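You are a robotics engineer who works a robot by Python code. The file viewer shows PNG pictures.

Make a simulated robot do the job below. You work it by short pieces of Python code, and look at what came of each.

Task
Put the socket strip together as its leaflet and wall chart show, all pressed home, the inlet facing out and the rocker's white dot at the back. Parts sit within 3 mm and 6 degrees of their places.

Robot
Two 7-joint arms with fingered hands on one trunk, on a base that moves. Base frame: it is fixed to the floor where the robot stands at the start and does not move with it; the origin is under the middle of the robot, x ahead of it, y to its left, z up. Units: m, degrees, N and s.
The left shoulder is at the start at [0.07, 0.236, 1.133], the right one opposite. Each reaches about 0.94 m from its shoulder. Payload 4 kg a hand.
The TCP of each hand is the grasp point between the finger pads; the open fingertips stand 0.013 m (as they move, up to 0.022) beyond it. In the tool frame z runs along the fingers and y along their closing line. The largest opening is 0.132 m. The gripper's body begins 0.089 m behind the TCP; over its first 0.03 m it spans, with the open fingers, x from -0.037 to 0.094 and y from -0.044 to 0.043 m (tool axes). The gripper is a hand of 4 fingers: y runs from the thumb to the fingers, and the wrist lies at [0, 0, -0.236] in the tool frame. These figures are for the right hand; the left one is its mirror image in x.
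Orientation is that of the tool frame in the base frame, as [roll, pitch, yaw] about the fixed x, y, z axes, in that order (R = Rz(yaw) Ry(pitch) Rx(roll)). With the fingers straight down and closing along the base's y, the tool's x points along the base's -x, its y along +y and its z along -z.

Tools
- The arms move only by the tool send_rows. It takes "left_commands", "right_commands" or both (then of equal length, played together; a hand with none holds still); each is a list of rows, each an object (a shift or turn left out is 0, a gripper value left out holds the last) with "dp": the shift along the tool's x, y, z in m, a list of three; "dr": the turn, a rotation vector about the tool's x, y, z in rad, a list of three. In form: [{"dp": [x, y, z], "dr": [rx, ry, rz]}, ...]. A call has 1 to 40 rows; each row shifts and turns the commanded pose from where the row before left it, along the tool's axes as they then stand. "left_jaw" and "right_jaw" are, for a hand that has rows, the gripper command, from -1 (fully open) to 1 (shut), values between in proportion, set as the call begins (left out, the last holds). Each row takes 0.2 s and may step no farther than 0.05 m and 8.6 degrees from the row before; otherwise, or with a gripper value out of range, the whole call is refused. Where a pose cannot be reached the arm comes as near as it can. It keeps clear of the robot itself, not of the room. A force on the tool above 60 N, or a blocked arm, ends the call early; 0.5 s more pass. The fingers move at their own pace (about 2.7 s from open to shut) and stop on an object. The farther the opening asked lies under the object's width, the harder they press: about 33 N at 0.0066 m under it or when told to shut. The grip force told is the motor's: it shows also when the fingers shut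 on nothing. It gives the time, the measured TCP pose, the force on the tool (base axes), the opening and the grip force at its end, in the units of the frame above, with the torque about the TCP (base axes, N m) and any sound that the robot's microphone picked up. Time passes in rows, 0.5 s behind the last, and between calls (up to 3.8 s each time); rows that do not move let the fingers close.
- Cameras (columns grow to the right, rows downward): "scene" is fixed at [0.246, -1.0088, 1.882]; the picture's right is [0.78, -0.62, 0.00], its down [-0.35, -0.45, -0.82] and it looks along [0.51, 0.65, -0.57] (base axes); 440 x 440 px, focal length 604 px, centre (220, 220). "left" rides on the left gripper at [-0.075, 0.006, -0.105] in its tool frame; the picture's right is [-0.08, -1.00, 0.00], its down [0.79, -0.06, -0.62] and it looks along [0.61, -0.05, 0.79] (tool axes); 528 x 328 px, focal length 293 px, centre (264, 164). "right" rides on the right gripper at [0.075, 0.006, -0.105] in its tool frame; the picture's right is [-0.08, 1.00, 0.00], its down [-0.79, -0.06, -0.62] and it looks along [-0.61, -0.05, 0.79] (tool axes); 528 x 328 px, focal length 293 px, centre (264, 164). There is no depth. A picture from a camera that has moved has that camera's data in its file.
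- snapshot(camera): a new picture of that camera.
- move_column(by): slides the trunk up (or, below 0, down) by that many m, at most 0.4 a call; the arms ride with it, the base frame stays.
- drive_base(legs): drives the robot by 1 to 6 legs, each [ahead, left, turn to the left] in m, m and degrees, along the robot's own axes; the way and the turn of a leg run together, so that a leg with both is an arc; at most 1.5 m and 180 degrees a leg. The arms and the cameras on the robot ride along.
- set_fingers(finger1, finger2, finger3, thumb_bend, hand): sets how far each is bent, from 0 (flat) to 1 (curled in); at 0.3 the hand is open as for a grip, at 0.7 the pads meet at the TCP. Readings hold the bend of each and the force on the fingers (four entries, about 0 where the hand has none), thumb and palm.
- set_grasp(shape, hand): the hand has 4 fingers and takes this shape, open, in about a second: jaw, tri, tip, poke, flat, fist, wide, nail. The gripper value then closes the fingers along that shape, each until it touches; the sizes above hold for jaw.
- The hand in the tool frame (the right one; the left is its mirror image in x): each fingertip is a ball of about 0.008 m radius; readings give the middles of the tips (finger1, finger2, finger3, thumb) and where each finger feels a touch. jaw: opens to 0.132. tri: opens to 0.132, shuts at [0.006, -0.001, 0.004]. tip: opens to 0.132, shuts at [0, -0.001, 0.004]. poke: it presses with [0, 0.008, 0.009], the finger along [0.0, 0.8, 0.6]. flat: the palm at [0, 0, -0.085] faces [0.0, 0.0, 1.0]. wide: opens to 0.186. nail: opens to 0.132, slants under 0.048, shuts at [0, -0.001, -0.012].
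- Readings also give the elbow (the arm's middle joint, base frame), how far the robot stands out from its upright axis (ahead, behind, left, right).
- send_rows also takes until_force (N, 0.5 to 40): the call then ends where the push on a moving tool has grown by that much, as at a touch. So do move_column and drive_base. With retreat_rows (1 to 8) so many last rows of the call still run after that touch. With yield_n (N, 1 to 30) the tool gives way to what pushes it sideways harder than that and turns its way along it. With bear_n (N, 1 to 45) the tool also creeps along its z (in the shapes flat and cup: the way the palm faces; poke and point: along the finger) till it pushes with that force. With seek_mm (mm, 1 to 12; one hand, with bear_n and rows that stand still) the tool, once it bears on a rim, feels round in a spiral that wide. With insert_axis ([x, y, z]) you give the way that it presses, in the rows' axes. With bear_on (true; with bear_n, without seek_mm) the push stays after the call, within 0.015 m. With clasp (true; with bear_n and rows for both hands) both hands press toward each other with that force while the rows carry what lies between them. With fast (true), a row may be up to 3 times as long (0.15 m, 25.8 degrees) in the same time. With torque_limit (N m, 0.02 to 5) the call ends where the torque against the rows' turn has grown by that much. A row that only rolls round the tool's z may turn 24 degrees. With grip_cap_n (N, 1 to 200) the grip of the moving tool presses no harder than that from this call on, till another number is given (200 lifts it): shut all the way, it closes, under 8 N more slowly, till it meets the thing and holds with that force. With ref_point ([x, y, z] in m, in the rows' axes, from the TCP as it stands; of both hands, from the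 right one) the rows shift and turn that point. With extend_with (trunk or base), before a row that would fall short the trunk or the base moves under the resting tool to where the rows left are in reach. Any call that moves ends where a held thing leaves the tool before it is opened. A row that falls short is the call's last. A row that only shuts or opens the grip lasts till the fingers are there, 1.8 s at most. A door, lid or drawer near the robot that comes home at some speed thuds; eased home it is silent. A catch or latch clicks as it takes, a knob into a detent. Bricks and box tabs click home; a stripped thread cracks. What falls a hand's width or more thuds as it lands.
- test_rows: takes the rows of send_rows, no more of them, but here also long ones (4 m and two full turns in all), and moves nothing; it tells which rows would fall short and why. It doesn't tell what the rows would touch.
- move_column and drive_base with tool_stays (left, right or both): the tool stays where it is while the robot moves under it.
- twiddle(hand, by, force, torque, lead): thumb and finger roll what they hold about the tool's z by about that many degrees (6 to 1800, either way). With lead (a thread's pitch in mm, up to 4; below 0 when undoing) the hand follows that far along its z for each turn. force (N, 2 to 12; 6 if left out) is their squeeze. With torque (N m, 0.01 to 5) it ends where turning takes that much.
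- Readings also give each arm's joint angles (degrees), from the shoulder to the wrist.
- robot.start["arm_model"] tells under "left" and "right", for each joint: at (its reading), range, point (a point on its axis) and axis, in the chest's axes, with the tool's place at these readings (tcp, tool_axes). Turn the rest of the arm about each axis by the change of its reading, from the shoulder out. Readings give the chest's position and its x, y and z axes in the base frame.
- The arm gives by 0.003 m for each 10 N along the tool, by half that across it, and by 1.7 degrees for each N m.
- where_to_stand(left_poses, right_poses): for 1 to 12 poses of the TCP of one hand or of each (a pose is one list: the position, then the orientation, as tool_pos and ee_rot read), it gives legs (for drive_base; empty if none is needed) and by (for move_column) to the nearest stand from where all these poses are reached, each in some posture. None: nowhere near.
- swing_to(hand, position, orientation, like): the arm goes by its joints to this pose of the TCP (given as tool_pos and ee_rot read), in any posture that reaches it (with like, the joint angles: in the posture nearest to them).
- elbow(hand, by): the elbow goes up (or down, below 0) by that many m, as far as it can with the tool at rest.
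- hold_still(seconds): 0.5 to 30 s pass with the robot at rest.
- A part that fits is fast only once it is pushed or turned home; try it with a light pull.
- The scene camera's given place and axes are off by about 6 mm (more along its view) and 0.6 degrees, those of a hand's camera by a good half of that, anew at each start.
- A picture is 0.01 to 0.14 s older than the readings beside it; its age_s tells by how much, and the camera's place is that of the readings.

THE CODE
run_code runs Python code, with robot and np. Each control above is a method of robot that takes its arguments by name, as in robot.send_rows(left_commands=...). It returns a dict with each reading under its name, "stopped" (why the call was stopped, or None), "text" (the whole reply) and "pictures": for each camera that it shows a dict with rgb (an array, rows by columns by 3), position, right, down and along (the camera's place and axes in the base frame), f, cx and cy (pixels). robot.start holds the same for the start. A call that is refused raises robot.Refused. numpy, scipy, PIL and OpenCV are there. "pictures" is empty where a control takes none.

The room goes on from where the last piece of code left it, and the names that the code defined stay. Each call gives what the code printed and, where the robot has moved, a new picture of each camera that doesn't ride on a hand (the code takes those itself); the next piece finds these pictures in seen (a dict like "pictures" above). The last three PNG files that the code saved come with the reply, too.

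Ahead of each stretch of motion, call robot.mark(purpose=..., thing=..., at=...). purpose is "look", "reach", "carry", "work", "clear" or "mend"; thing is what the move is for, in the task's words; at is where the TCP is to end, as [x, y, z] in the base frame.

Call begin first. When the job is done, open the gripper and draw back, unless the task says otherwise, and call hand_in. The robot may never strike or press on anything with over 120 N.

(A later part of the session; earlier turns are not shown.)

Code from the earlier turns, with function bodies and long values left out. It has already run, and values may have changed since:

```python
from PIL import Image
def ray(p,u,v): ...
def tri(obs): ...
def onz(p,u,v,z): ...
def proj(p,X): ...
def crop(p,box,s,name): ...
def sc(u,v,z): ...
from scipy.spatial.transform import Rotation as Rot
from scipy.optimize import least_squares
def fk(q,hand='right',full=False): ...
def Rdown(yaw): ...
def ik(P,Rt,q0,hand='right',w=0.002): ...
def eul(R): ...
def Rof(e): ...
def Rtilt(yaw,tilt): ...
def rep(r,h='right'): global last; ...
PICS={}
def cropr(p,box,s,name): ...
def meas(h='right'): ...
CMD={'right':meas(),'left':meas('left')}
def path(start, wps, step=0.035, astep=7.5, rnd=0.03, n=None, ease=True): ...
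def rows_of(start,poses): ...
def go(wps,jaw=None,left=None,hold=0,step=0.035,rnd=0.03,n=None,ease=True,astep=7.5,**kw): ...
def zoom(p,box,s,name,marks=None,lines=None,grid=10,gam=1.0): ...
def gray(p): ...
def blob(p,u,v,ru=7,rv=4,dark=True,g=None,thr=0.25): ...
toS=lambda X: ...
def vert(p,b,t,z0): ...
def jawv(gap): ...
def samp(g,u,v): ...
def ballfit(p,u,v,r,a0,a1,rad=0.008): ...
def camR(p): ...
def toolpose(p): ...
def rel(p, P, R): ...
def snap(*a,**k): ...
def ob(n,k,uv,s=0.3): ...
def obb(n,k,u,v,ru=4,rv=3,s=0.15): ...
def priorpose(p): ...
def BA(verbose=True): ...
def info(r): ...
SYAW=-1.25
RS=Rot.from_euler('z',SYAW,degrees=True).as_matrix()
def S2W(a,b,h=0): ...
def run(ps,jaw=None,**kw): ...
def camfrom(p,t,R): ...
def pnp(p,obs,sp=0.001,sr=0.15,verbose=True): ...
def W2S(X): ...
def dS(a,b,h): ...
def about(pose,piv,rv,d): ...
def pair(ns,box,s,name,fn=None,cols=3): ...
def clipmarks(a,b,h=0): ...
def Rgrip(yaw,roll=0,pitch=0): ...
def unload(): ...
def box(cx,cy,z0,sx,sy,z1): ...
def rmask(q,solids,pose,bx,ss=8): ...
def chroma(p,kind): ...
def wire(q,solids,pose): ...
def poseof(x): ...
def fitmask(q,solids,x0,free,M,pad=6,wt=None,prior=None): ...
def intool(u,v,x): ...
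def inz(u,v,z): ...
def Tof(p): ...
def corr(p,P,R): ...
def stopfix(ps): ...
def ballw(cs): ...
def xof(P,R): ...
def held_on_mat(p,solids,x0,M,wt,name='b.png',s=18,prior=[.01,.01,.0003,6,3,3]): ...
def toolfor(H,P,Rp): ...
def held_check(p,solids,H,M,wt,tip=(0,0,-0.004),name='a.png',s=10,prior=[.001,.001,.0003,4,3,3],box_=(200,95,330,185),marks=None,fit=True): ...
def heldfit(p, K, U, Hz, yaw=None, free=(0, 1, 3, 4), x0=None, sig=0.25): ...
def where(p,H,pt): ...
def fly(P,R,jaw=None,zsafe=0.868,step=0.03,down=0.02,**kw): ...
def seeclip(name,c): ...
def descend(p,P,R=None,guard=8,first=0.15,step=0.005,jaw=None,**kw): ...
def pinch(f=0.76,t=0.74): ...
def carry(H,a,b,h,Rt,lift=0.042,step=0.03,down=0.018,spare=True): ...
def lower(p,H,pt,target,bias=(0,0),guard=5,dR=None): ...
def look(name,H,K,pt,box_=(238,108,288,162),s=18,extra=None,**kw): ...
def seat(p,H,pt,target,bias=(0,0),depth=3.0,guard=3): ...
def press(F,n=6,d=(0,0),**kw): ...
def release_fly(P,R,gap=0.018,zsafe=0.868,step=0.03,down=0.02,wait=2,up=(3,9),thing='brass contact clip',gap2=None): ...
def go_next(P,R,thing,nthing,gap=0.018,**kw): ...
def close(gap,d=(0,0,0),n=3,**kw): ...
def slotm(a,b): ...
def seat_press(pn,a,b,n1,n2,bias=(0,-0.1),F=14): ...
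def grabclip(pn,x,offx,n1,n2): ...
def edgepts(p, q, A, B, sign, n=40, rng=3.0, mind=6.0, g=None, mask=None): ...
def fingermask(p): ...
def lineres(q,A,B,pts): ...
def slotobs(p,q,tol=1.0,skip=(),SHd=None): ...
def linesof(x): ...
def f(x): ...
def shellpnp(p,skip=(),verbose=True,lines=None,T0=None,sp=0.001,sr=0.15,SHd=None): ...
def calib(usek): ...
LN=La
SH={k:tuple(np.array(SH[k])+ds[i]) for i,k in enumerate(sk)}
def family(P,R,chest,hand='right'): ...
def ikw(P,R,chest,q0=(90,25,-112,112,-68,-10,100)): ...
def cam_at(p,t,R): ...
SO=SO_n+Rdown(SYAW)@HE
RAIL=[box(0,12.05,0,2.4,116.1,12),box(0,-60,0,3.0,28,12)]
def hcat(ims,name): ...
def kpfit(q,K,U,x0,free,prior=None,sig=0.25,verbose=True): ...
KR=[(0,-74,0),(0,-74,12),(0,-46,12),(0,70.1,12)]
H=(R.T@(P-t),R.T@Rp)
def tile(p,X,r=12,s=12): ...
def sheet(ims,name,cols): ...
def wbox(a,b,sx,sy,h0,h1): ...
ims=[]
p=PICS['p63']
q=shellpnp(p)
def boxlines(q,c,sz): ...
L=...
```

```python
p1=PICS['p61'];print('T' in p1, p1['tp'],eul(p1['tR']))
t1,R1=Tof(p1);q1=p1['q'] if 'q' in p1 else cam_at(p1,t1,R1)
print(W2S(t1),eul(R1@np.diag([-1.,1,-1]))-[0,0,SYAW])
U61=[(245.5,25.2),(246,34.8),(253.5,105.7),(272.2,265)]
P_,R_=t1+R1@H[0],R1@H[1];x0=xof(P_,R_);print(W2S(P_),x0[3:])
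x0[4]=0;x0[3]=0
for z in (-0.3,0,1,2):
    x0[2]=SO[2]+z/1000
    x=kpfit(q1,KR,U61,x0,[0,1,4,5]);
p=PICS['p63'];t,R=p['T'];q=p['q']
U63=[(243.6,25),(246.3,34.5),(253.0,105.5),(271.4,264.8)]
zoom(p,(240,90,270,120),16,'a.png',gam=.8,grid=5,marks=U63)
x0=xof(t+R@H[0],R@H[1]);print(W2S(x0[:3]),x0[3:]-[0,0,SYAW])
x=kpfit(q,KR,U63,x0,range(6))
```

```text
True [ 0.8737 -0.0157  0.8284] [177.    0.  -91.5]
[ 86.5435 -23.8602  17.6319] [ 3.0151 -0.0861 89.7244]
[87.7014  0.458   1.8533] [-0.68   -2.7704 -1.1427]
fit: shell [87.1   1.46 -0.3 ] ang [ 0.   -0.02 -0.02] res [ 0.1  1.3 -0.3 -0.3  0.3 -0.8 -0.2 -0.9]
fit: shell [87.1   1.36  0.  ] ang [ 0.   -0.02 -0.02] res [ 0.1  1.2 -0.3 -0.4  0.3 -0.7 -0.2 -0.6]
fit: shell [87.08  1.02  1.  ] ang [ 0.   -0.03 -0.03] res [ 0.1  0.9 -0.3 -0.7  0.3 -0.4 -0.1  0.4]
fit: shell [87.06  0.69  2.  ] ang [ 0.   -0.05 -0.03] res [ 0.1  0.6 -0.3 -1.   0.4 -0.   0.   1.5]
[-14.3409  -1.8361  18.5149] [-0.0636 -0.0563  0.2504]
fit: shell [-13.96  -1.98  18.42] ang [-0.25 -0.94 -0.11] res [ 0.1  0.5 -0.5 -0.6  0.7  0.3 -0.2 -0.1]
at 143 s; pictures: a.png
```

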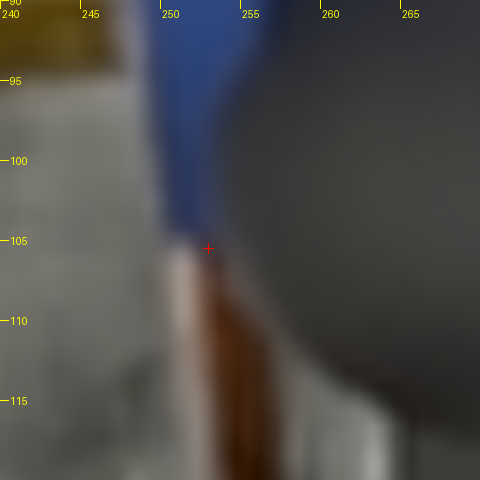

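```python
x0=xof(t+R@H[0],R@H[1]);x0[2]=t[2]-0.0169;x0[3]=-0.62
# check sign of the pitch change from the level pose on the mat
Rl=Rot.from_euler('xyz',[0,0,SYAW],degrees=True).as_matrix()
print('rail tilt now from p61',eul(R@R1.T@Rl)-[0,0,SYAW])
x0[3]=eul(R@R1.T@Rl)[0]
x=kpfit(q,[KR[i] for i in (0,1,3)],[U63[i] for i in (0,1,3)],x0,[0,1,4,5])
P_,R_=poseof(x);H=(R.T@(P_-t),R.T@R_);print(H[0])
ang=x[3:]-[0,0,SYAW]
robot.mark(purpose='carry',thing='blue-tipped rail',at=[float(v) for v in S2W(-15.5,-25,21)])
r=lower(p,H,(0,0,0),(-15.5,0,7.8),dR=(-ang[0],-ang[1]*0.7,-ang[2]),guard=4)
p=snap('p64',show=False);q=shellpnp(p);print('tool',W2S(p['T'][0]).round(2),(eul(p['T'][1]@np.diag([-1.,1,-1]))-[0,0,SYAW]).round(2))
K=np.array(KR)/1000;mk=list(proj(q,p['T'][0]+(H[0]+K@H[1].T)@p['T'][1].T))
L=[]
for sx in(-1,1):
    L+=boxlines(q,(sx*15.5,-76.4,0),(7,2.5,6))+boxlines(q,(sx*15.5,72.3,0),(7,2.5,6))
print(np.round(mk,1),[where(p,H,k).round(1) for k in K])
zoom(p,(120,0,400,300),4,'a.png',gam=.8,lines=L,marks=mk)
hcat([zoom(p,(230,0,265,50),14,None,gam=.8,grid=5,marks=mk),zoom(p,(255,230,290,280),14,None,gam=.8,grid=5,marks=mk)],'b.png')
```

```text
rail tilt now from p61 [0.612  2.715  0.1728]
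fit: shell [-13.96  -1.28  17.17] ang [ 0.61 -1.75 -0.16] res [ 0.1  0.9 -0.1 -0.9 -0.   0. ]
[-0.0248 -0.0024  0.017 ]
shift [-1.54  1.28 -9.37]
t 144.6 stop: stopped in row 5 (right hand): the force on the tool changed by as much as was asked; the commanded pose now lies on the row's line, as far along as the tool got | pos [0.771, -0.0156, 0.842] [173.2, 0.2, -91.6] F [-0.8, 0.5, -0.6] T [0.0, 0.0, -0.03] gap 0.0 grip 20.0
   meas-cmd mm [ 0.4 -2.   5.2] deg [ 0.1  -0.16 -0.1 ]
right_finger forces: [6.6, 5.5, 6.8, 0.1, 18.7, 0.1]
right_fingertips: [[0.0231, 0.0056, 0.0065], [0.0, 0.0049, 0.0047], [-0.0223, 0.0059, 0.0058], [0.0002, -0.0096, 0.0023]]
right_touch: [[0.0236, -0.0003, 0.005], [-0.0001, 0.0003, 0.0041], [-0.0229, -0.0003, 0.0051], [-0.0003, -0.0019, 0.0044]]
right_joint angles: [81.7, 24.7, -123.4, 104.4, -56.6, -9.4, -10.8]
stopped in row 5 (right hand): the force on the tool changed by as much as was asked; the commanded pose now lies on the row's line, as far along as the tool got
loc: slots [] edges {'backOut': 23, 'backIn': 21, 'frontIn': 7, 'matTop': 12, 'endOutL': 8, 'endInL': 8} med res 0.27 corr [ 1.48  0.34 -1.29 -0.07  0.06  0.09]
tool [-15.03 -24.59  30.16] [ 6.85 -0.2  89.83]
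[[243.7  25.9]
 [246.2  33.6]
 [253.9 104.7]
 [271.4 264.8]] [array([-14.8, -73.7,  12.9]), array([-15. , -73.7,  24.9]), array([-14.9, -45.7,  24.9]), array([-14.5,  70.4,  25.2])]
at 145 s; pictures: scene, a.png, b.png
```

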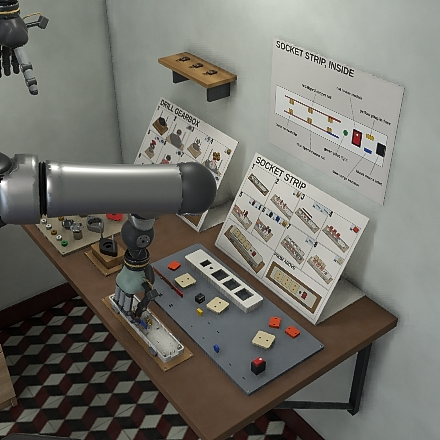

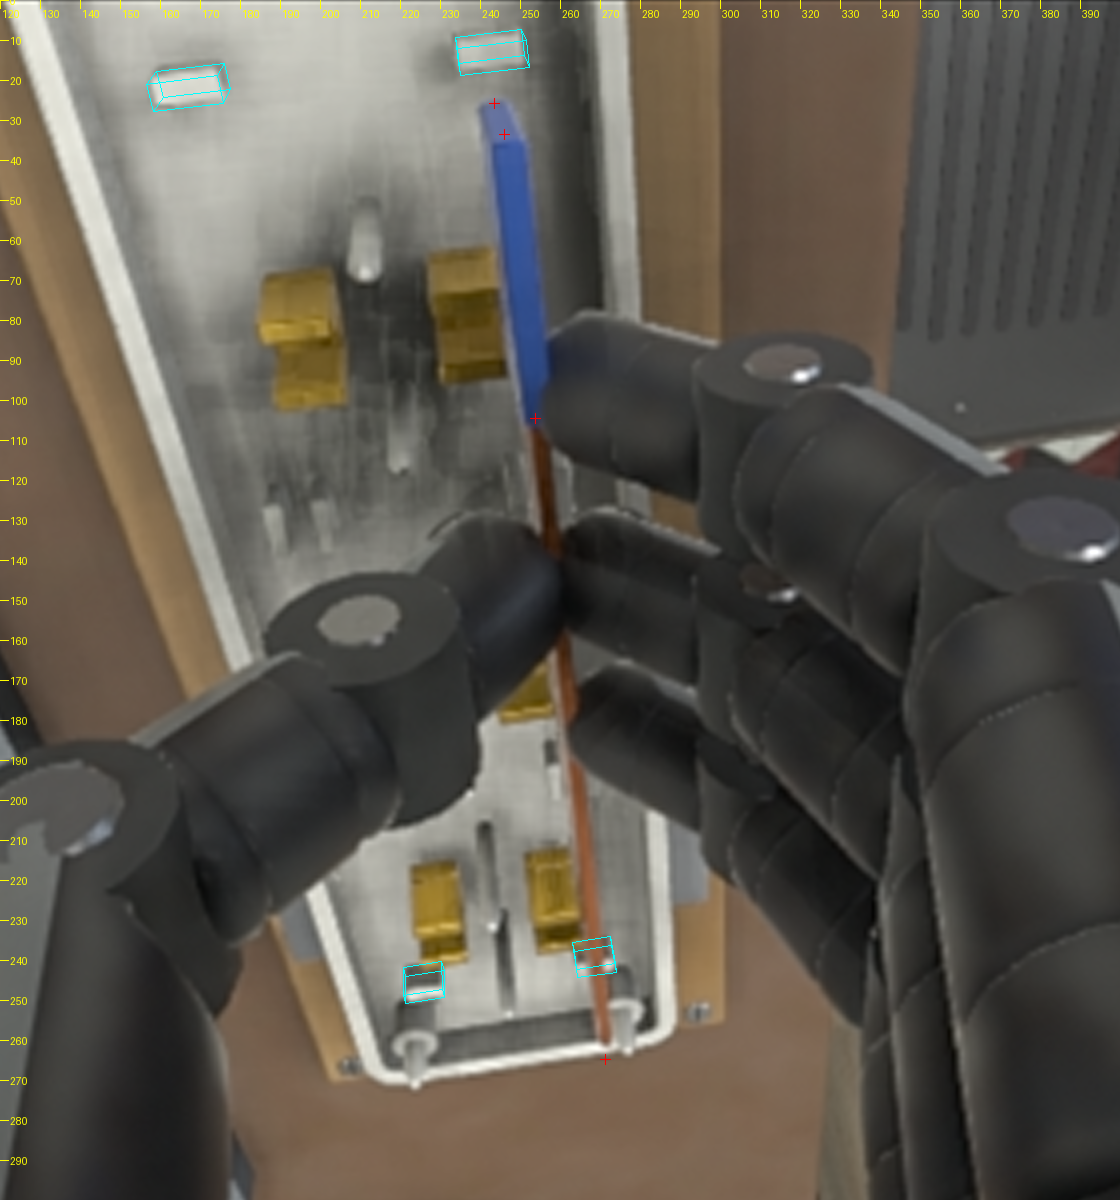

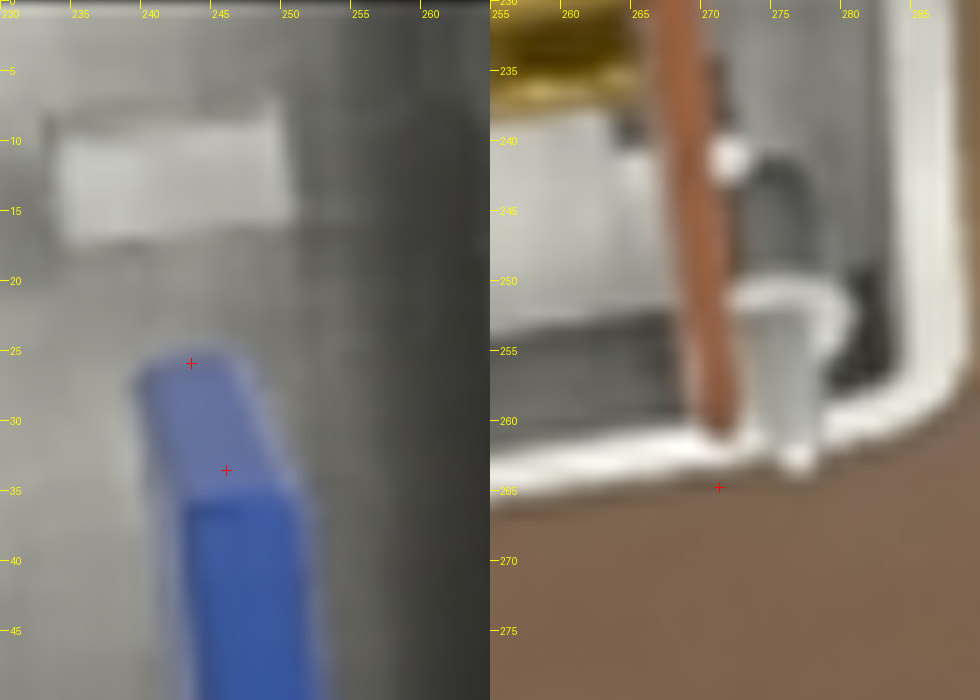

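```python
p=PICS['p64'];t,R=p['T'];q=p['q']
U64=[(243.3,25.2),(246.7,35.6),(271.3,261.9)];K3=[KR[i] for i in (0,1,3)]
x0=xof(t+R@H[0],R@H[1]);print(W2S(x0[:3]),x0[3:]-[0,0,SYAW])
x=kpfit(q,K3,U64,x0,range(6),prior=[.001,.0005,.0005,3,3,1])
P_,R_=poseof(x)
for k in [(0,-74,0),(0,-50,0),(0,-25,0),(0,25,0),(0,70,0),(0,-74,12),(0,-25,12)]: print(k,W2S(P_+R_@np.array(k)/1000).round(2))
L=[]
for sx in(-1,1):
    for b in (-50,0,50): L+=boxlines(q,(sx*9.5,b,0),(8,11,12.4))
hcat([zoom(p,(220,50,265,110),12,None,gam=.7,grid=5),zoom(p,(220,50,265,110),12,None,gam=.7,grid=5,lines=L)],'a.png')
hcat([zoom(p,(240,160,285,250),9,None,gam=.7,grid=5),zoom(p,(240,160,285,250),9,None,gam=.7,grid=5,lines=L)],'b.png')
print(W2S(q['position']))
```

```text
[-14.6228   0.316   13.0447] [ 0.1321 -0.6342 -0.1701]
fit: shell [-14.52  -0.56  13.75] ang [-2.08 -1.52 -0.  ] res [ 0.1  0.7 -0.1 -0.5 -0.  -0.2]
(0, -74, 0) [-14.6  -74.51  16.43]
(0, -50, 0) [-14.57 -50.53  15.56]
(0, -25, 0) [-14.55 -25.54  14.66]
(0, 25, 0) [-14.5   24.42  12.85]
(0, 70, 0) [-14.46  69.39  11.22]
(0, -74, 12) [-14.92 -74.08  28.42]
(0, -25, 12) [-14.87 -25.11  26.65]
[ -10.299  -100.9827  136.5617]
at 145 s; pictures: a.png, b.png
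```

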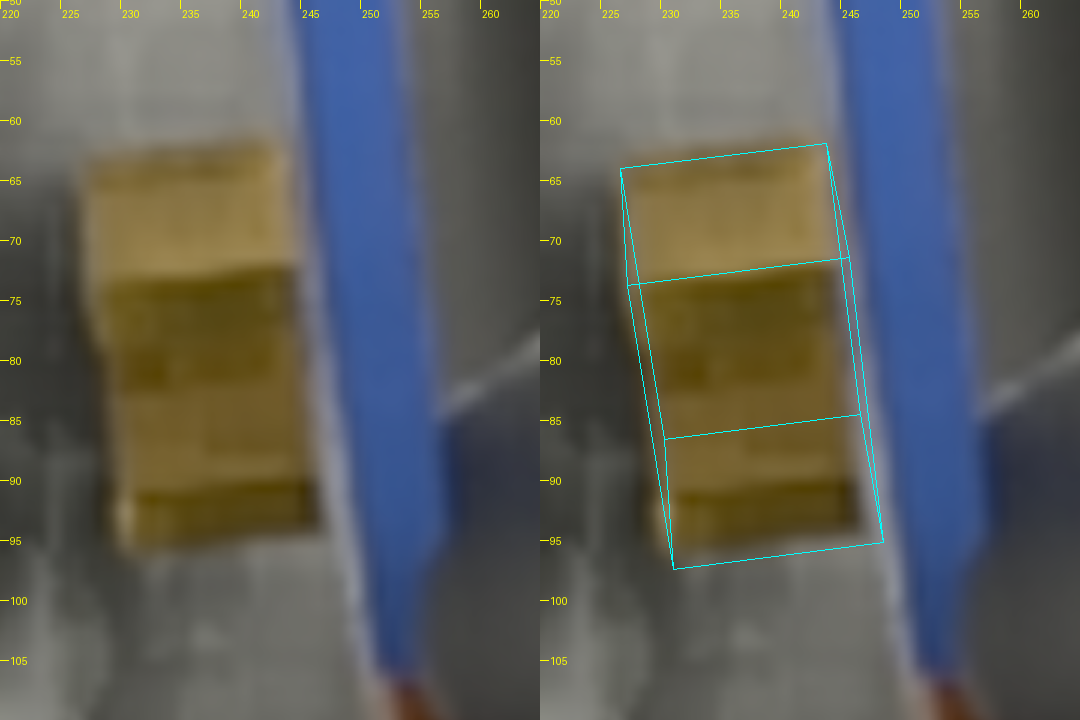

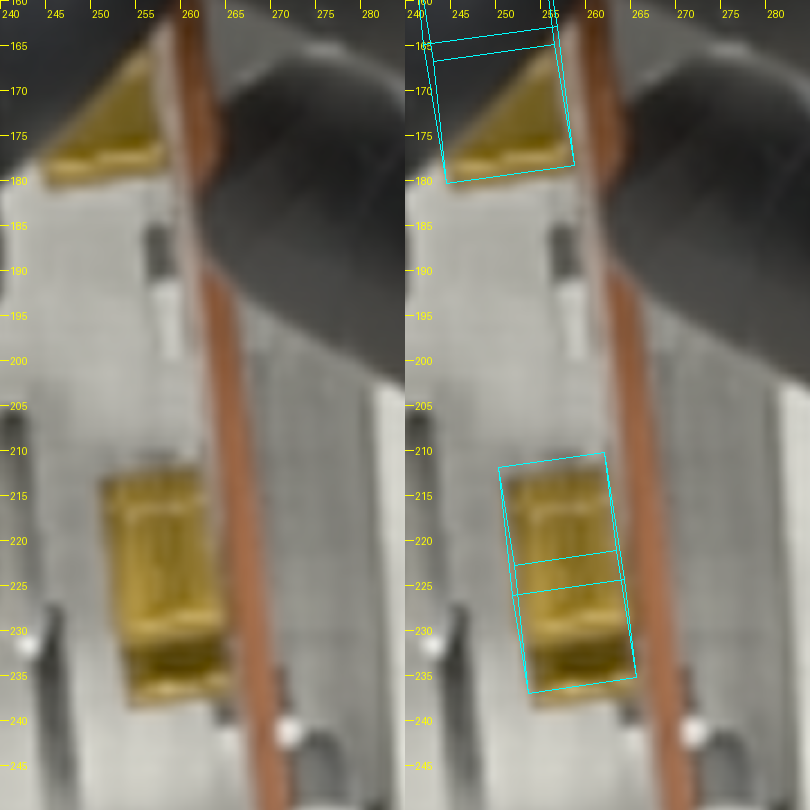

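```python
H=(R.T@(P_-t),R.T@R_)
def railshow(name,H,KK=None):
    p=snap(name,show=False);q=shellpnp(p);print('tool',W2S(p['T'][0]).round(2),(eul(p['T'][1]@np.diag([-1.,1,-1]))-[0,0,SYAW]).round(2))
    K=np.array(KR if KK is None else KK)/1000;mk=list(proj(q,p['T'][0]+(H[0]+K@H[1].T)@p['T'][1].T))
    L=[]
    for sx in(-1,1): L+=boxlines(q,(sx*15.5,-76.4,0),(7,2.5,6))+boxlines(q,(sx*15.5,72.3,0),(7,2.5,6))
    print(np.round(mk,1).tolist(),[where(p,H,k).round(1) for k in K])
    zoom(p,(140,0,400,300),3.5,'a.png',gam=.8,lines=L,marks=mk)
    ims=[]
    for m in (mk[0],mk[-1]):
        u,v=int(m[0]),int(np.clip(m[1],25,303));ims.append(zoom(p,(u-18,v-25,u+18,v+25),14,None,gam=.8,grid=5,marks=mk))
    hcat(ims,'b.png');return p
r=lower(p,H,(0,-0.025,0),(-15.6,-25.0,8.3),dR=(1.7,0.3,0),guard=3)
p=railshow('p65',H)
```

```text
shift [-1.05  0.54 -6.36]
t 145.7 stop: stopped in row 3 (right hand): the force on the tool changed by as much as was asked; the commanded pose now lies on the row's line, as far along as the tool got | pos [0.7707, -0.0153, 0.8416] [172.9, 1.7, -91.6] F [-0.9, 0.6, 1.0] T [-0.03, 0.0, 0.03] gap 0.0 grip 19.7
   meas-cmd mm [ 1.1 -1.8  5.9] deg [-0.09 -0.16 -0.1 ]
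right_finger forces: [7.2, 4.6, 7.7, 0.0, 19.2, 0.1]
right_fingertips: [[0.0231, 0.0056, 0.0065], [0.0, 0.0049, 0.0047], [-0.0223, 0.0059, 0.0058], [0.0001, -0.008, 0.0025]]
right_touch: [[0.0236, 0.0008, 0.0048], [-0.0005, -0.0001, 0.0043], [-0.0228, -0.0003, 0.0046], [0.0, -0.002, 0.0038]]
right_joint angles: [81.5, 26.0, -123.2, 104.6, -55.5, -9.0, -12.3]
stopped in row 3 (right hand): the force on the tool changed by as much as was asked; the commanded pose now lies on the row's line, as far along as the tool got
loc: slots [] edges {'backOut': 23, 'backIn': 20, 'frontIn': 6, 'matTop': 12, 'endOutL': 8, 'endInL': 8} med res 0.24 corr [ 1.02  0.77 -1.19 -0.02  0.11  0.14]
tool [-15.33 -24.33  29.71] [ 7.2  -1.63 89.87]
[[243.4, 25.9], [246.6, 35.1], [254.4, 106.5], [271.3, 261.7]] [array([-14.9, -73.9,  14.7]), array([-15.2, -73.8,  26.7]), array([-15.2, -45.8,  26.4]), array([-15.2,  70.3,  25.1])]
at 146 s; pictures: scene, a.png, b.png
```

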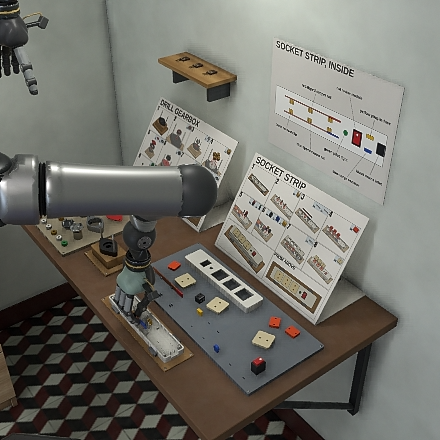

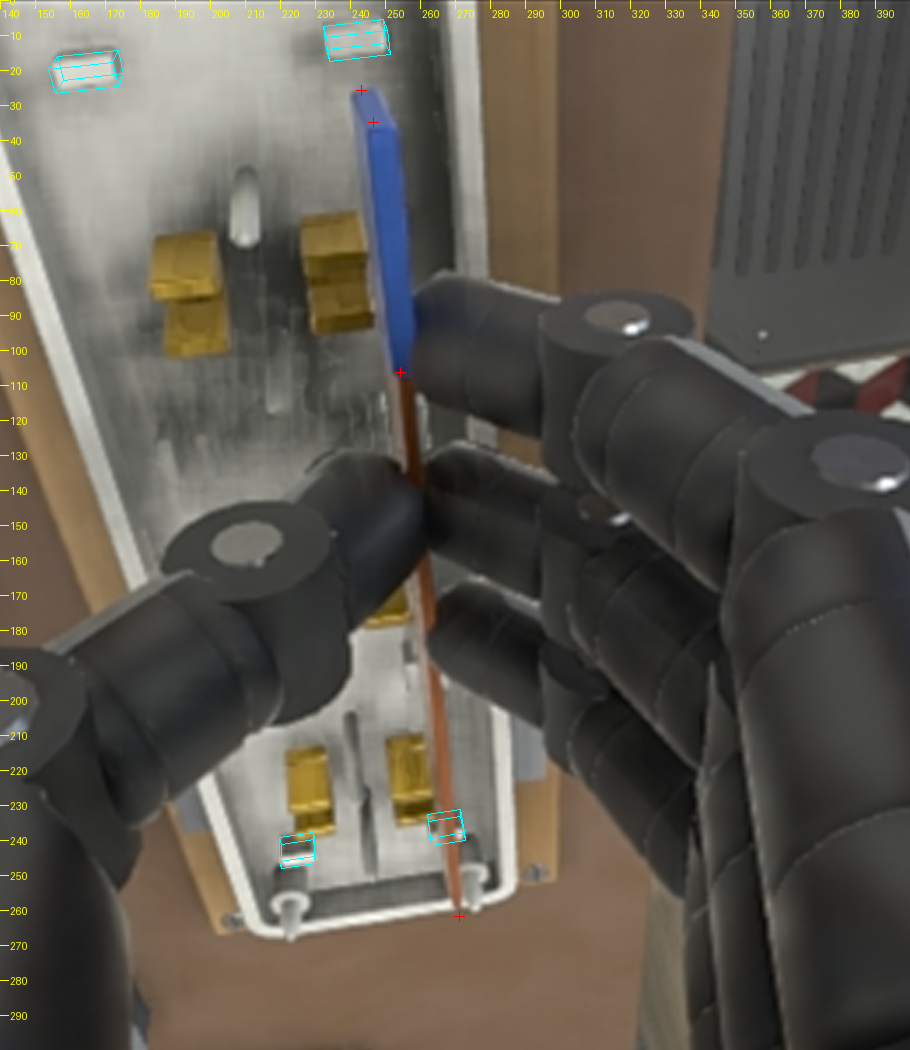

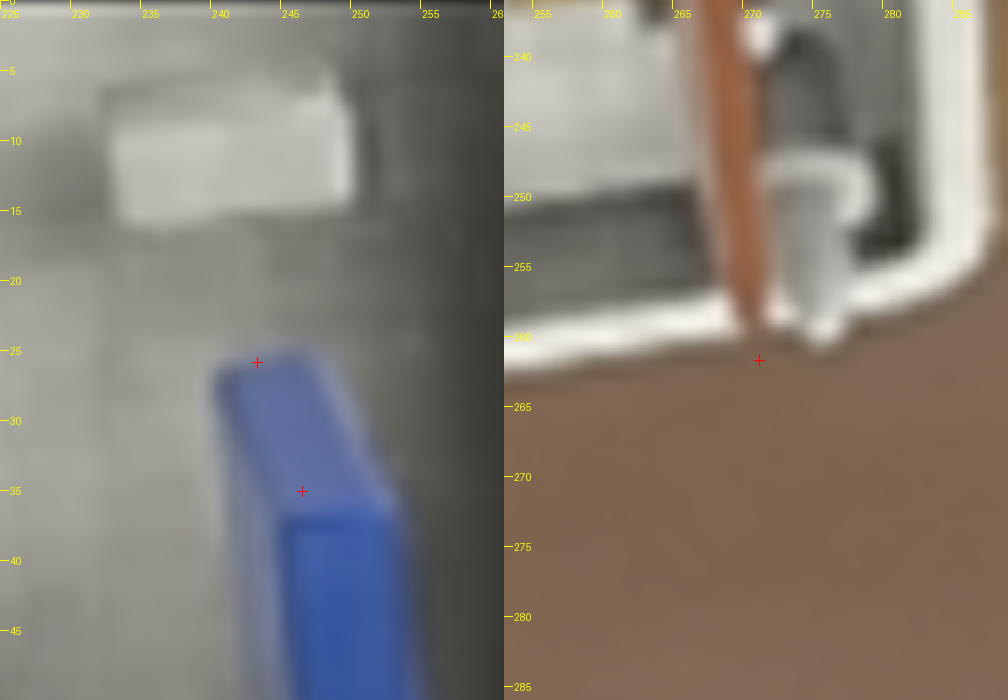

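```python
p=PICS['p65'];t,R=p['T'];q=p['q']
U65=[(243.9,25.5),(248.6,36.8),(270.5,259.8)]
x0=xof(t+R@H[0],R@H[1])
def railfit(q,U,x0,zc=None,K=K3,sz=0.3):
    K=np.array(K,float)/1000;U=np.array(U)
    def f(y):
        P,Rp=poseof(y);r=((proj(q,P+K@Rp.T)-U)/0.4).ravel()
        if zc is not None: r=np.r_[r,(W2S(P+Rp@np.array([0,zc[0]/1000,0]))[2]-zc[1])/sz]
        return np.r_[r,(y-x0)/np.array([.002,.002,.002,5,5,2])]
    s=least_squares(f,x0,x_scale=[.001]*3+[1]*3);P,Rp=poseof(s.x)
    print('ang',(s.x[3:]-[0,0,SYAW]).round(2),'res',(s.fun[:U.size]*.4).round(1))
    for k in [(0,-74,0),(0,-50,0),(0,-25,0),(0,25,0),(0,70,0),(0,-25,12)]: print('  ',k,W2S(P+Rp@np.array(k)/1000).round(2))
    return P,Rp
P_,R_=railfit(q,U65,x0,(-52,12.8))
Hn=(R.T@(P_-t),R.T@R_)
L=[]
for sx in(-1,1):
    for b in (-50,0,50): L+=boxlines(q,(sx*9.5,b,0),(8,11,12.4))
L2=[[proj(q,P_+R_@np.array([sx*1.5,y,z])/1000) for y in(-74,-46)] for sx in (-1,1) for z in (0,12)]
hcat([zoom(p,(220,20,265,135),8,None,gam=.7,grid=5),zoom(p,(220,20,265,135),8,None,gam=.7,grid=5,lines=L+L2)],'a.png')
print(t,last['right_tool_pos'],CMD['right'][0])
```

```text
ang [-0.94 -3.09 -0.34] res [ 0.2  1.1 -0.2 -1.  -0.  -0.2]
   (0, -74, 0) [-15.23 -73.27  13.39]
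   (0, -50, 0) [-15.07 -49.27  12.99]
   (0, -25, 0) [-14.9  -24.28  12.58]
   (0, 25, 0) [-14.56  25.72  11.76]
   (0, 70, 0) [-14.25  70.71  11.02]
   (0, -25, 12) [-15.55 -24.08  24.56]
[ 0.7718 -0.0142  0.8405] [0.7707, -0.0153, 0.8416] [ 0.7696 -0.0135  0.8416]
at 146 s; pictures: a.png
```

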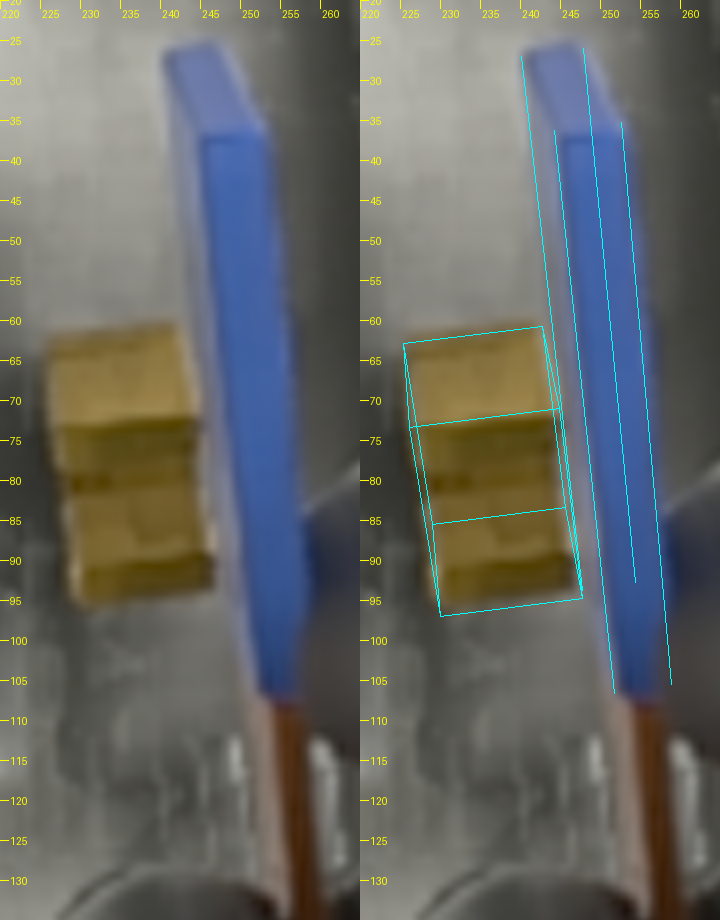

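```python
H=Hn
robot.mark(purpose='carry',thing='blue-tipped rail',at=[float(v) for v in S2W(-15.5,-25,21)])
P0,R0_=CMD['right'];piv=P0+R0_@(H[0]+H[1]@np.array([0,-0.025,0]))
ps=[about((P0,R0_),piv,(0.2,1,0.15),dS(-0.2,0,0.8)),about((P0,R0_),piv,(0.4,2,0.35),dS(-0.6,-0.4,1.0))]
r=run(ps+[ps[-1]]);info(r)
p=railshow('p66',H)
```

```text
t 146.5 stop: None | pos [0.7694, -0.0145, 0.8418] [171.0, 2.3, -91.1] F [0.0, -0.6, -0.4] T [-0.01, -0.01, 0.02] gap 0.0 grip 20.5
   meas-cmd mm [-0.2 -0.5 -0.8] deg [ 0.11 -0.27  0.12]
right_finger forces: [7.3, 4.7, 7.4, 0.0, 19.2, 0.0]
right_fingertips: [[0.0231, 0.0056, 0.0065], [0.0003, 0.0055, 0.0054], [-0.0223, 0.0059, 0.0058], [0.0001, -0.008, 0.0025]]
right_touch: [[0.0234, 0.0, 0.0045], [-0.0008, -0.0007, 0.0048], [-0.0226, -0.0001, 0.0053], [-0.0008, -0.0016, 0.0041]]
right_joint angles: [81.5, 26.3, -122.9, 103.6, -55.4, -6.4, -14.0]
loc: slots [] edges {'backOut': 23, 'backIn': 20, 'frontIn': 11, 'matTop': 12, 'endOutL': 8, 'endInL': 8} med res 0.24 corr [ 0.77 -0.14 -1.36 -0.01  0.02  0.11]
tool [-16.9 -24.7  30.3] [ 9.01 -2.32 90.32]
[[244.1, 26.6], [248.4, 35.8], [255.4, 106.1], [270.5, 259.6]] [array([-16.9, -73.4,  13.4]), array([-17.2, -73.4,  25.4]), array([-17.2, -45.4,  25.3]), array([-17.5,  70.7,  24.7])]
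at 146 s; pictures: scene, a.png, b.png
```

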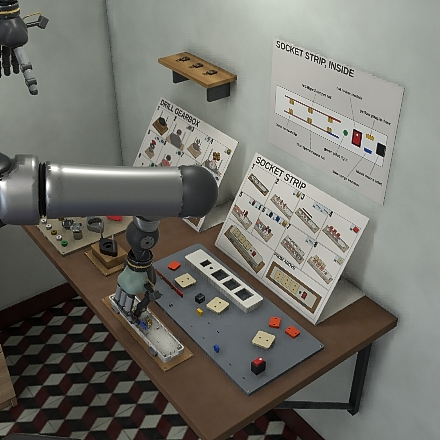

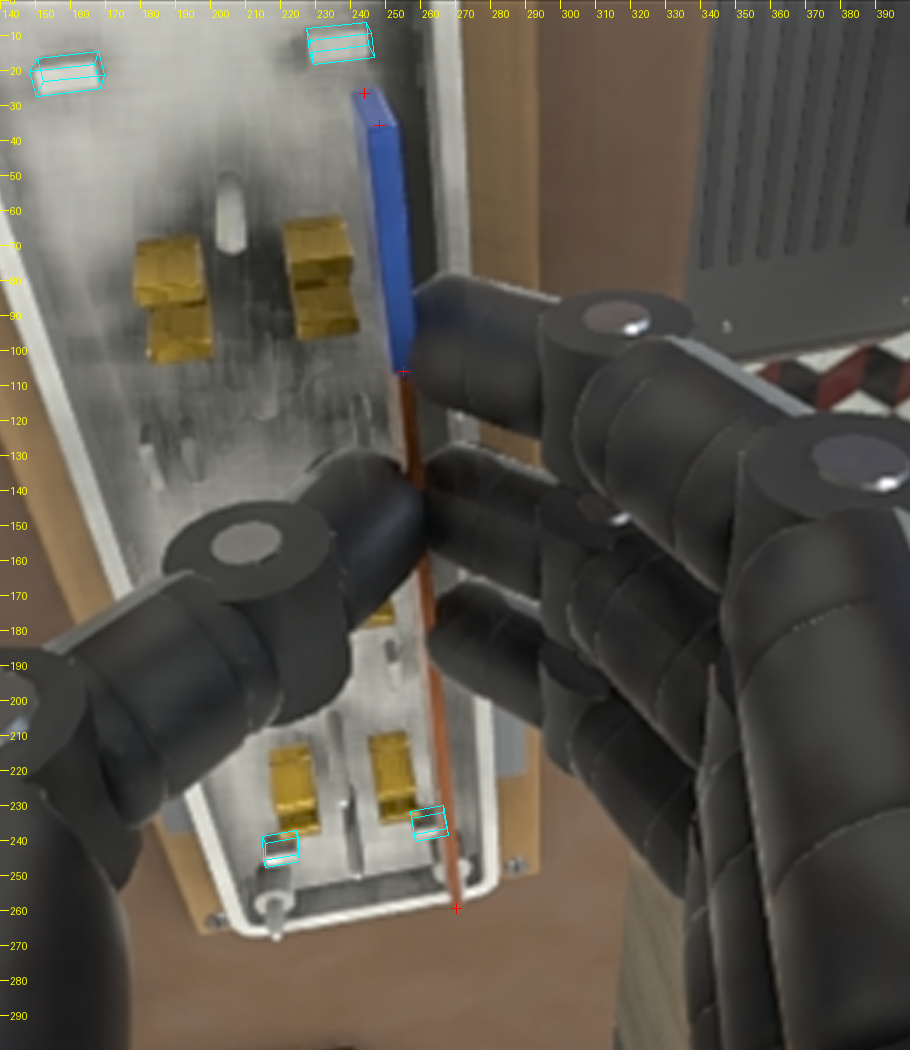

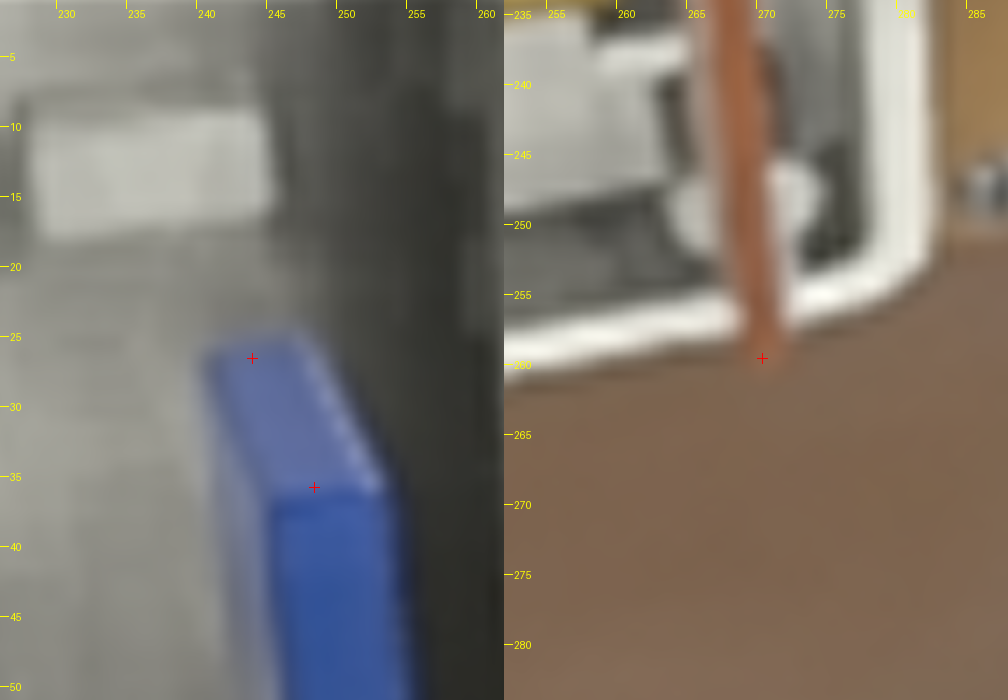

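```python
w=where(p,H,(0,0,0));print(w)
P0,R0_=CMD['right'];piv=P0+R0_@(H[0]+H[1]@np.array([0,0,0]))
dz=7.3-w[2]
ps=[about((P0,R0_),piv,(0.15,0,-0.1),dS(0.4,-0.5,-1.5)),about((P0,R0_),piv,(0.2,0,-0.1),dS(0.8,-0.7,-3.5)),about((P0,R0_),piv,(0.2,0,-0.1),dS(1.4,-0.7,dz))]
r=run(ps+[ps[-1]],until_force=3);info(r)
if r['stopped']: stopfix(ps)
p=railshow('p67',H)
```

```text
[-17.0761   0.5521  13.0487]
t 147.5 stop: None | pos [0.7716, -0.0151, 0.8363] [171.0, 2.3, -91.1] F [0.3, 0.5, 0.4] T [-0.02, 0.02, -0.01] gap 0.0 grip 20.2
   meas-cmd mm [ 0.6 -0.3 -0.5] deg [-0.09 -0.27  0.22]
right_finger forces: [7.8, 4.7, 7.8, 0.0, 20.1, 0.0]
right_fingertips: [[0.0231, 0.0056, 0.0065], [-0.0002, 0.0053, 0.0048], [-0.0227, 0.0051, 0.004], [0.0001, -0.008, 0.0025]]
right_touch: [[0.0234, 0.001, 0.0048], [0.0004, 0.0001, 0.0052], [-0.0224, 0.0008, 0.0041], [-0.0003, -0.0021, 0.0048]]
right_joint angles: [80.9, 26.0, -123.1, 102.4, -55.0, -6.4, -14.8]
loc: slots [] edges {'backOut': 24, 'backIn': 20, 'frontIn': 7, 'matTop': 11, 'endOutL': 7, 'endInL': 8} med res 0.25 corr [ 1.02  0.2  -0.45 -0.01  0.06  0.08]
tool [-14.7  -25.35  25.06] [ 9.08 -2.27 90.33]
[[244.1, 26.6], [248.4, 35.8], [255.4, 106.1], [270.5, 259.6]] [array([-14.7, -74.1,   8.2]), array([-15. , -74. ,  20.2]), array([-15., -46.,  20.]), array([-15.3,  70.1,  19.4])]
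at 148 s; pictures: scene, a.png, b.png
```

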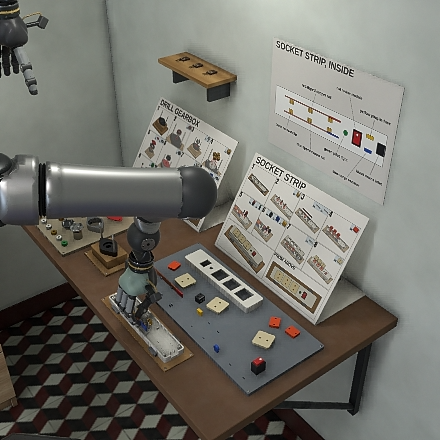

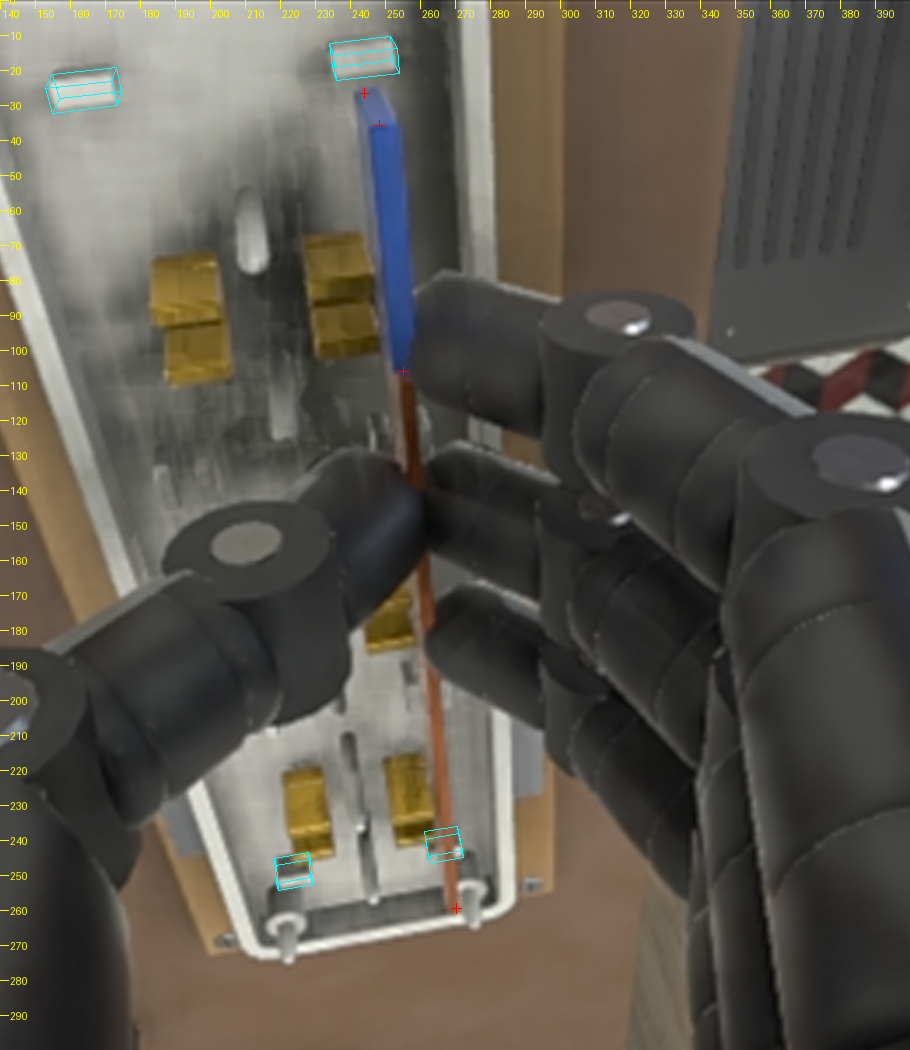

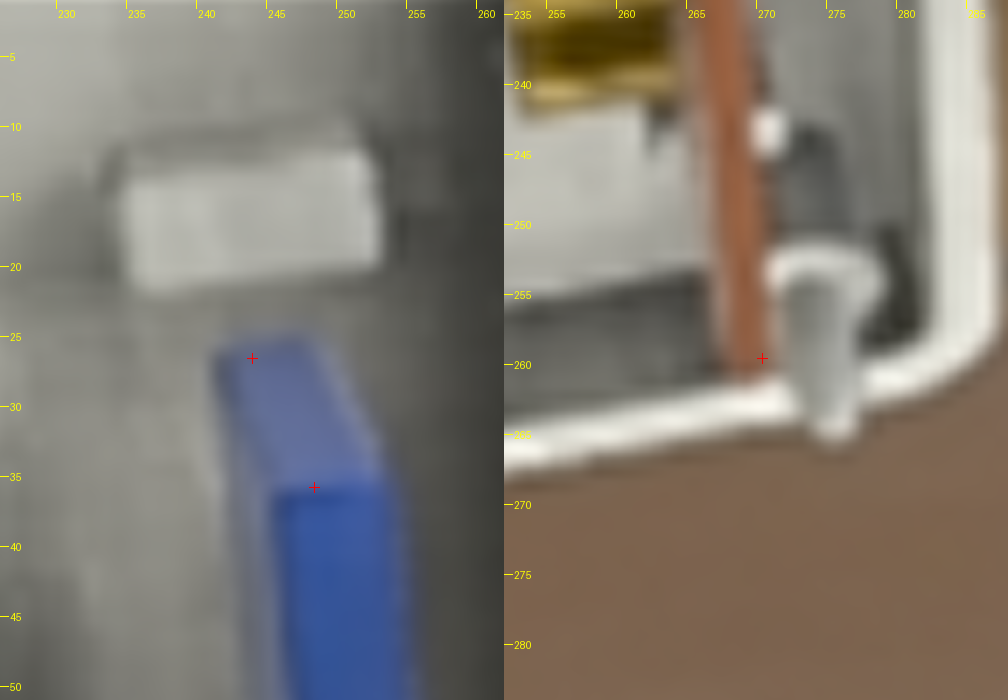

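```python
t,R=p['T'];q=p['q']
P_,R_=railfit(q,[(245.1,25.2),(249.0,35.8),(269.4,261.0)],xof(t+R@H[0],R@H[1]),(-25,where(p,H,(0,-0.025,0))[2]))
H=(R.T@(P_-t),R.T@R_)
w=where(p,H,(0,0,0));print(w)
robot.mark(purpose='work',thing='blue-tipped rail',at=[float(v) for v in S2W(-15.5,-25,20)])
P0,R0_=CMD['right'];piv=P0+R0_@(H[0]+H[1]@np.array([0,-0.025,0]))
dx=-15.5-w[0];print(dx)
ps=[about((P0,R0_),piv,(0,0,0.12),dS(dx-0.1,0,-h)) for h in (0.3,1.2,2.4,3.6,4.8,6.0,7.0)]
r=run(ps+[ps[-1]],until_force=5);info(r)
if r['stopped']: stopfix(ps)
p=railshow('p68',H)
```

```text
ang [ 0.08 -0.   -0.28] res [ 0.1  0.9 -0.1 -0.7 -0.  -0.2]
   (0, -74, 0) [-15.16 -74.22   8.02]
   (0, -50, 0) [-15.05 -50.22   8.06]
   (0, -25, 0) [-14.92 -25.22   8.09]
   (0, 25, 0) [-14.68  24.78   8.16]
   (0, 70, 0) [-14.46  69.78   8.23]
   (0, -25, 12) [-14.92 -25.23  20.09]
[-14.8011  -0.2169   8.128 ]
-0.698907878455163
t 149.7 stop: stopped in row 8 (right hand): the force on the tool changed by as much as was asked; the commanded pose now lies on the row's line, as far along as the tool got | pos [0.7702, -0.0139, 0.8316] [171.0, 2.2, -91.1] F [0.0, 1.1, 0.2] T [-0.02, 0.02, -0.02] gap 0.0 grip 19.9
   meas-cmd mm [0.  0.9 1.8] deg [-0.19 -0.26  0.1 ]
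right_finger forces: [9.1, 4.9, 7.8, 0.1, 20.7, 0.1]
right_fingertips: [[0.0231, 0.0056, 0.0065], [-0.0002, 0.0053, 0.0048], [-0.0227, 0.0051, 0.004], [0.0001, -0.008, 0.0025]]
right_touch: [[0.023, 0.0012, 0.0049], [0.0001, -0.0002, 0.0051], [-0.0229, 0.0001, 0.0033], [-0.0005, -0.0014, 0.0039]]
right_joint angles: [80.4, 25.8, -123.2, 101.9, -54.8, -6.6, -15.0]
stopped in row 8 (right hand): the force on the tool changed by as much as was asked; the commanded pose now lies on the row's line, as far along as the tool got
loc: slots [] edges {'backOut': 24, 'backIn': 21, 'frontIn': 8, 'matTop': 10, 'endOutL': 8, 'endInL': 8} med res 0.24 corr [ 1.57 -1.22 -0.7  -0.07  0.07  0.16]
tool [-15.   -25.14  20.83] [ 9.08 -2.18 90.32]
[[245.2, 26.1], [248.9, 35.1], [255.3, 105.8], [269.4, 260.8]] [array([-15.5, -74. ,   3.9]), array([-15.5, -74. ,  15.9]), array([-15.3, -46. ,  15.9]), array([-14.7,  70.1,  15.9])]
at 150 s; pictures: scene, a.png, b.png
```

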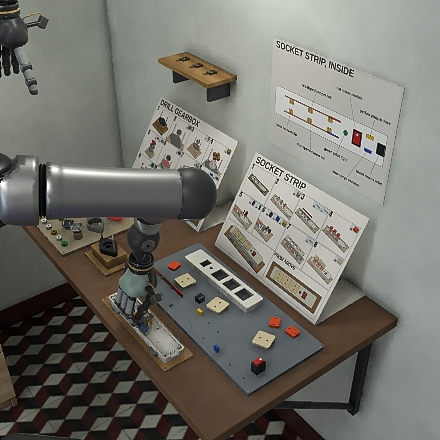

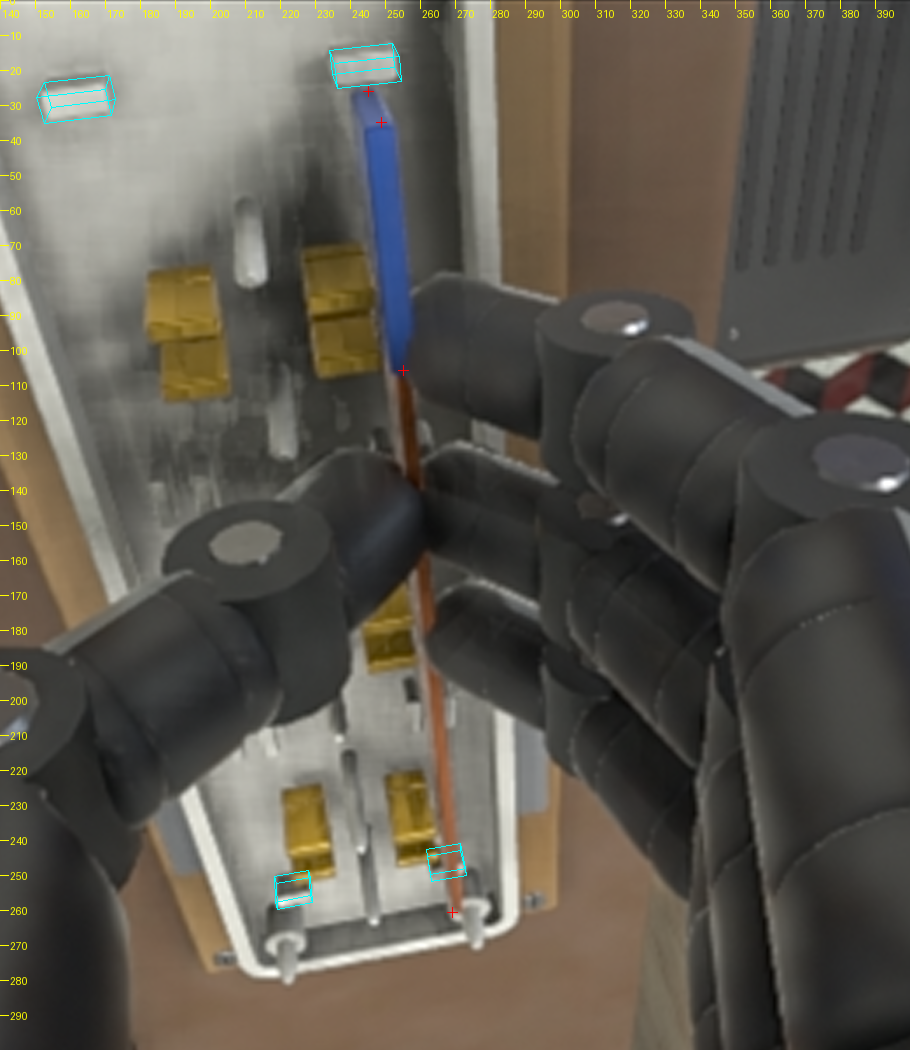

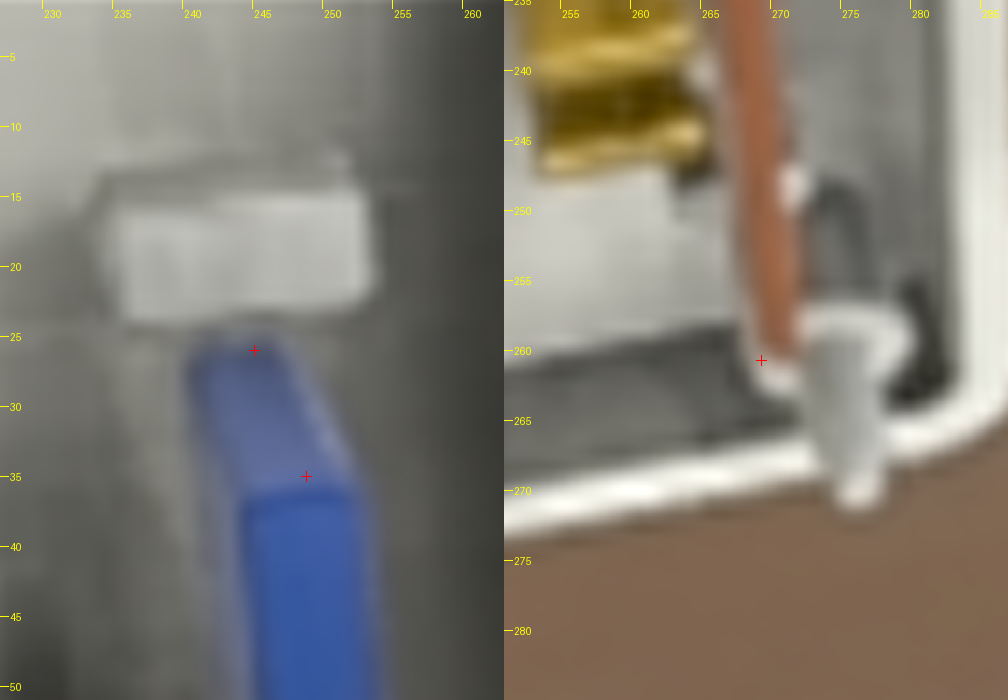

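```python
r=press(16,n=7)
p=railshow('p69',H)
```

```text
t 151.2 stop: None | pos [0.7709, -0.0161, 0.8299] [171.0, 2.0, -91.1] F [0.9, -2.7, 15.3] T [-0.15, 0.13, -0.01] gap 0.0 grip 20.4
   meas-cmd mm [ 0.7 -1.3 -1.7] deg [-0.39 -0.26  0.1 ]
right_mean force: [0.54, -0.95, 13.1]
right_finger forces: [21.5, 10.0, 7.4, 0.0, 23.1, 0.1]
right_fingertips: [[0.0234, 0.0049, 0.0042], [-0.0002, 0.0053, 0.0048], [-0.0227, 0.0051, 0.004], [0.0002, -0.0091, 0.0025]]
right_touch: [[0.0233, 0.0045, 0.0073], [0.0001, 0.0013, 0.0076], [-0.0231, -0.0001, 0.0042], [0.0, -0.0027, 0.0044]]
right_joint angles: [80.0, 25.5, -123.1, 101.2, -54.8, -6.6, -15.2]
loc: slots [] edges {'backOut': 24, 'backIn': 21, 'frontIn': 8, 'matTop': 9, 'endOutL': 8, 'endInL': 8} med res 0.25 corr [ 1.55  0.52 -0.9  -0.03  0.06  0.08]
tool [-14.8  -25.    18.64] [ 9.08 -2.06 90.27]
[[245.2, 26.1], [248.9, 35.1], [255.3, 105.8], [269.4, 260.8]] [array([-15.3, -73.9,   1.8]), array([-15.3, -73.9,  13.8]), array([-15.1, -45.9,  13.7]), array([-14.5,  70.2,  13.5])]
at 151 s; pictures: scene, a.png, b.png
```

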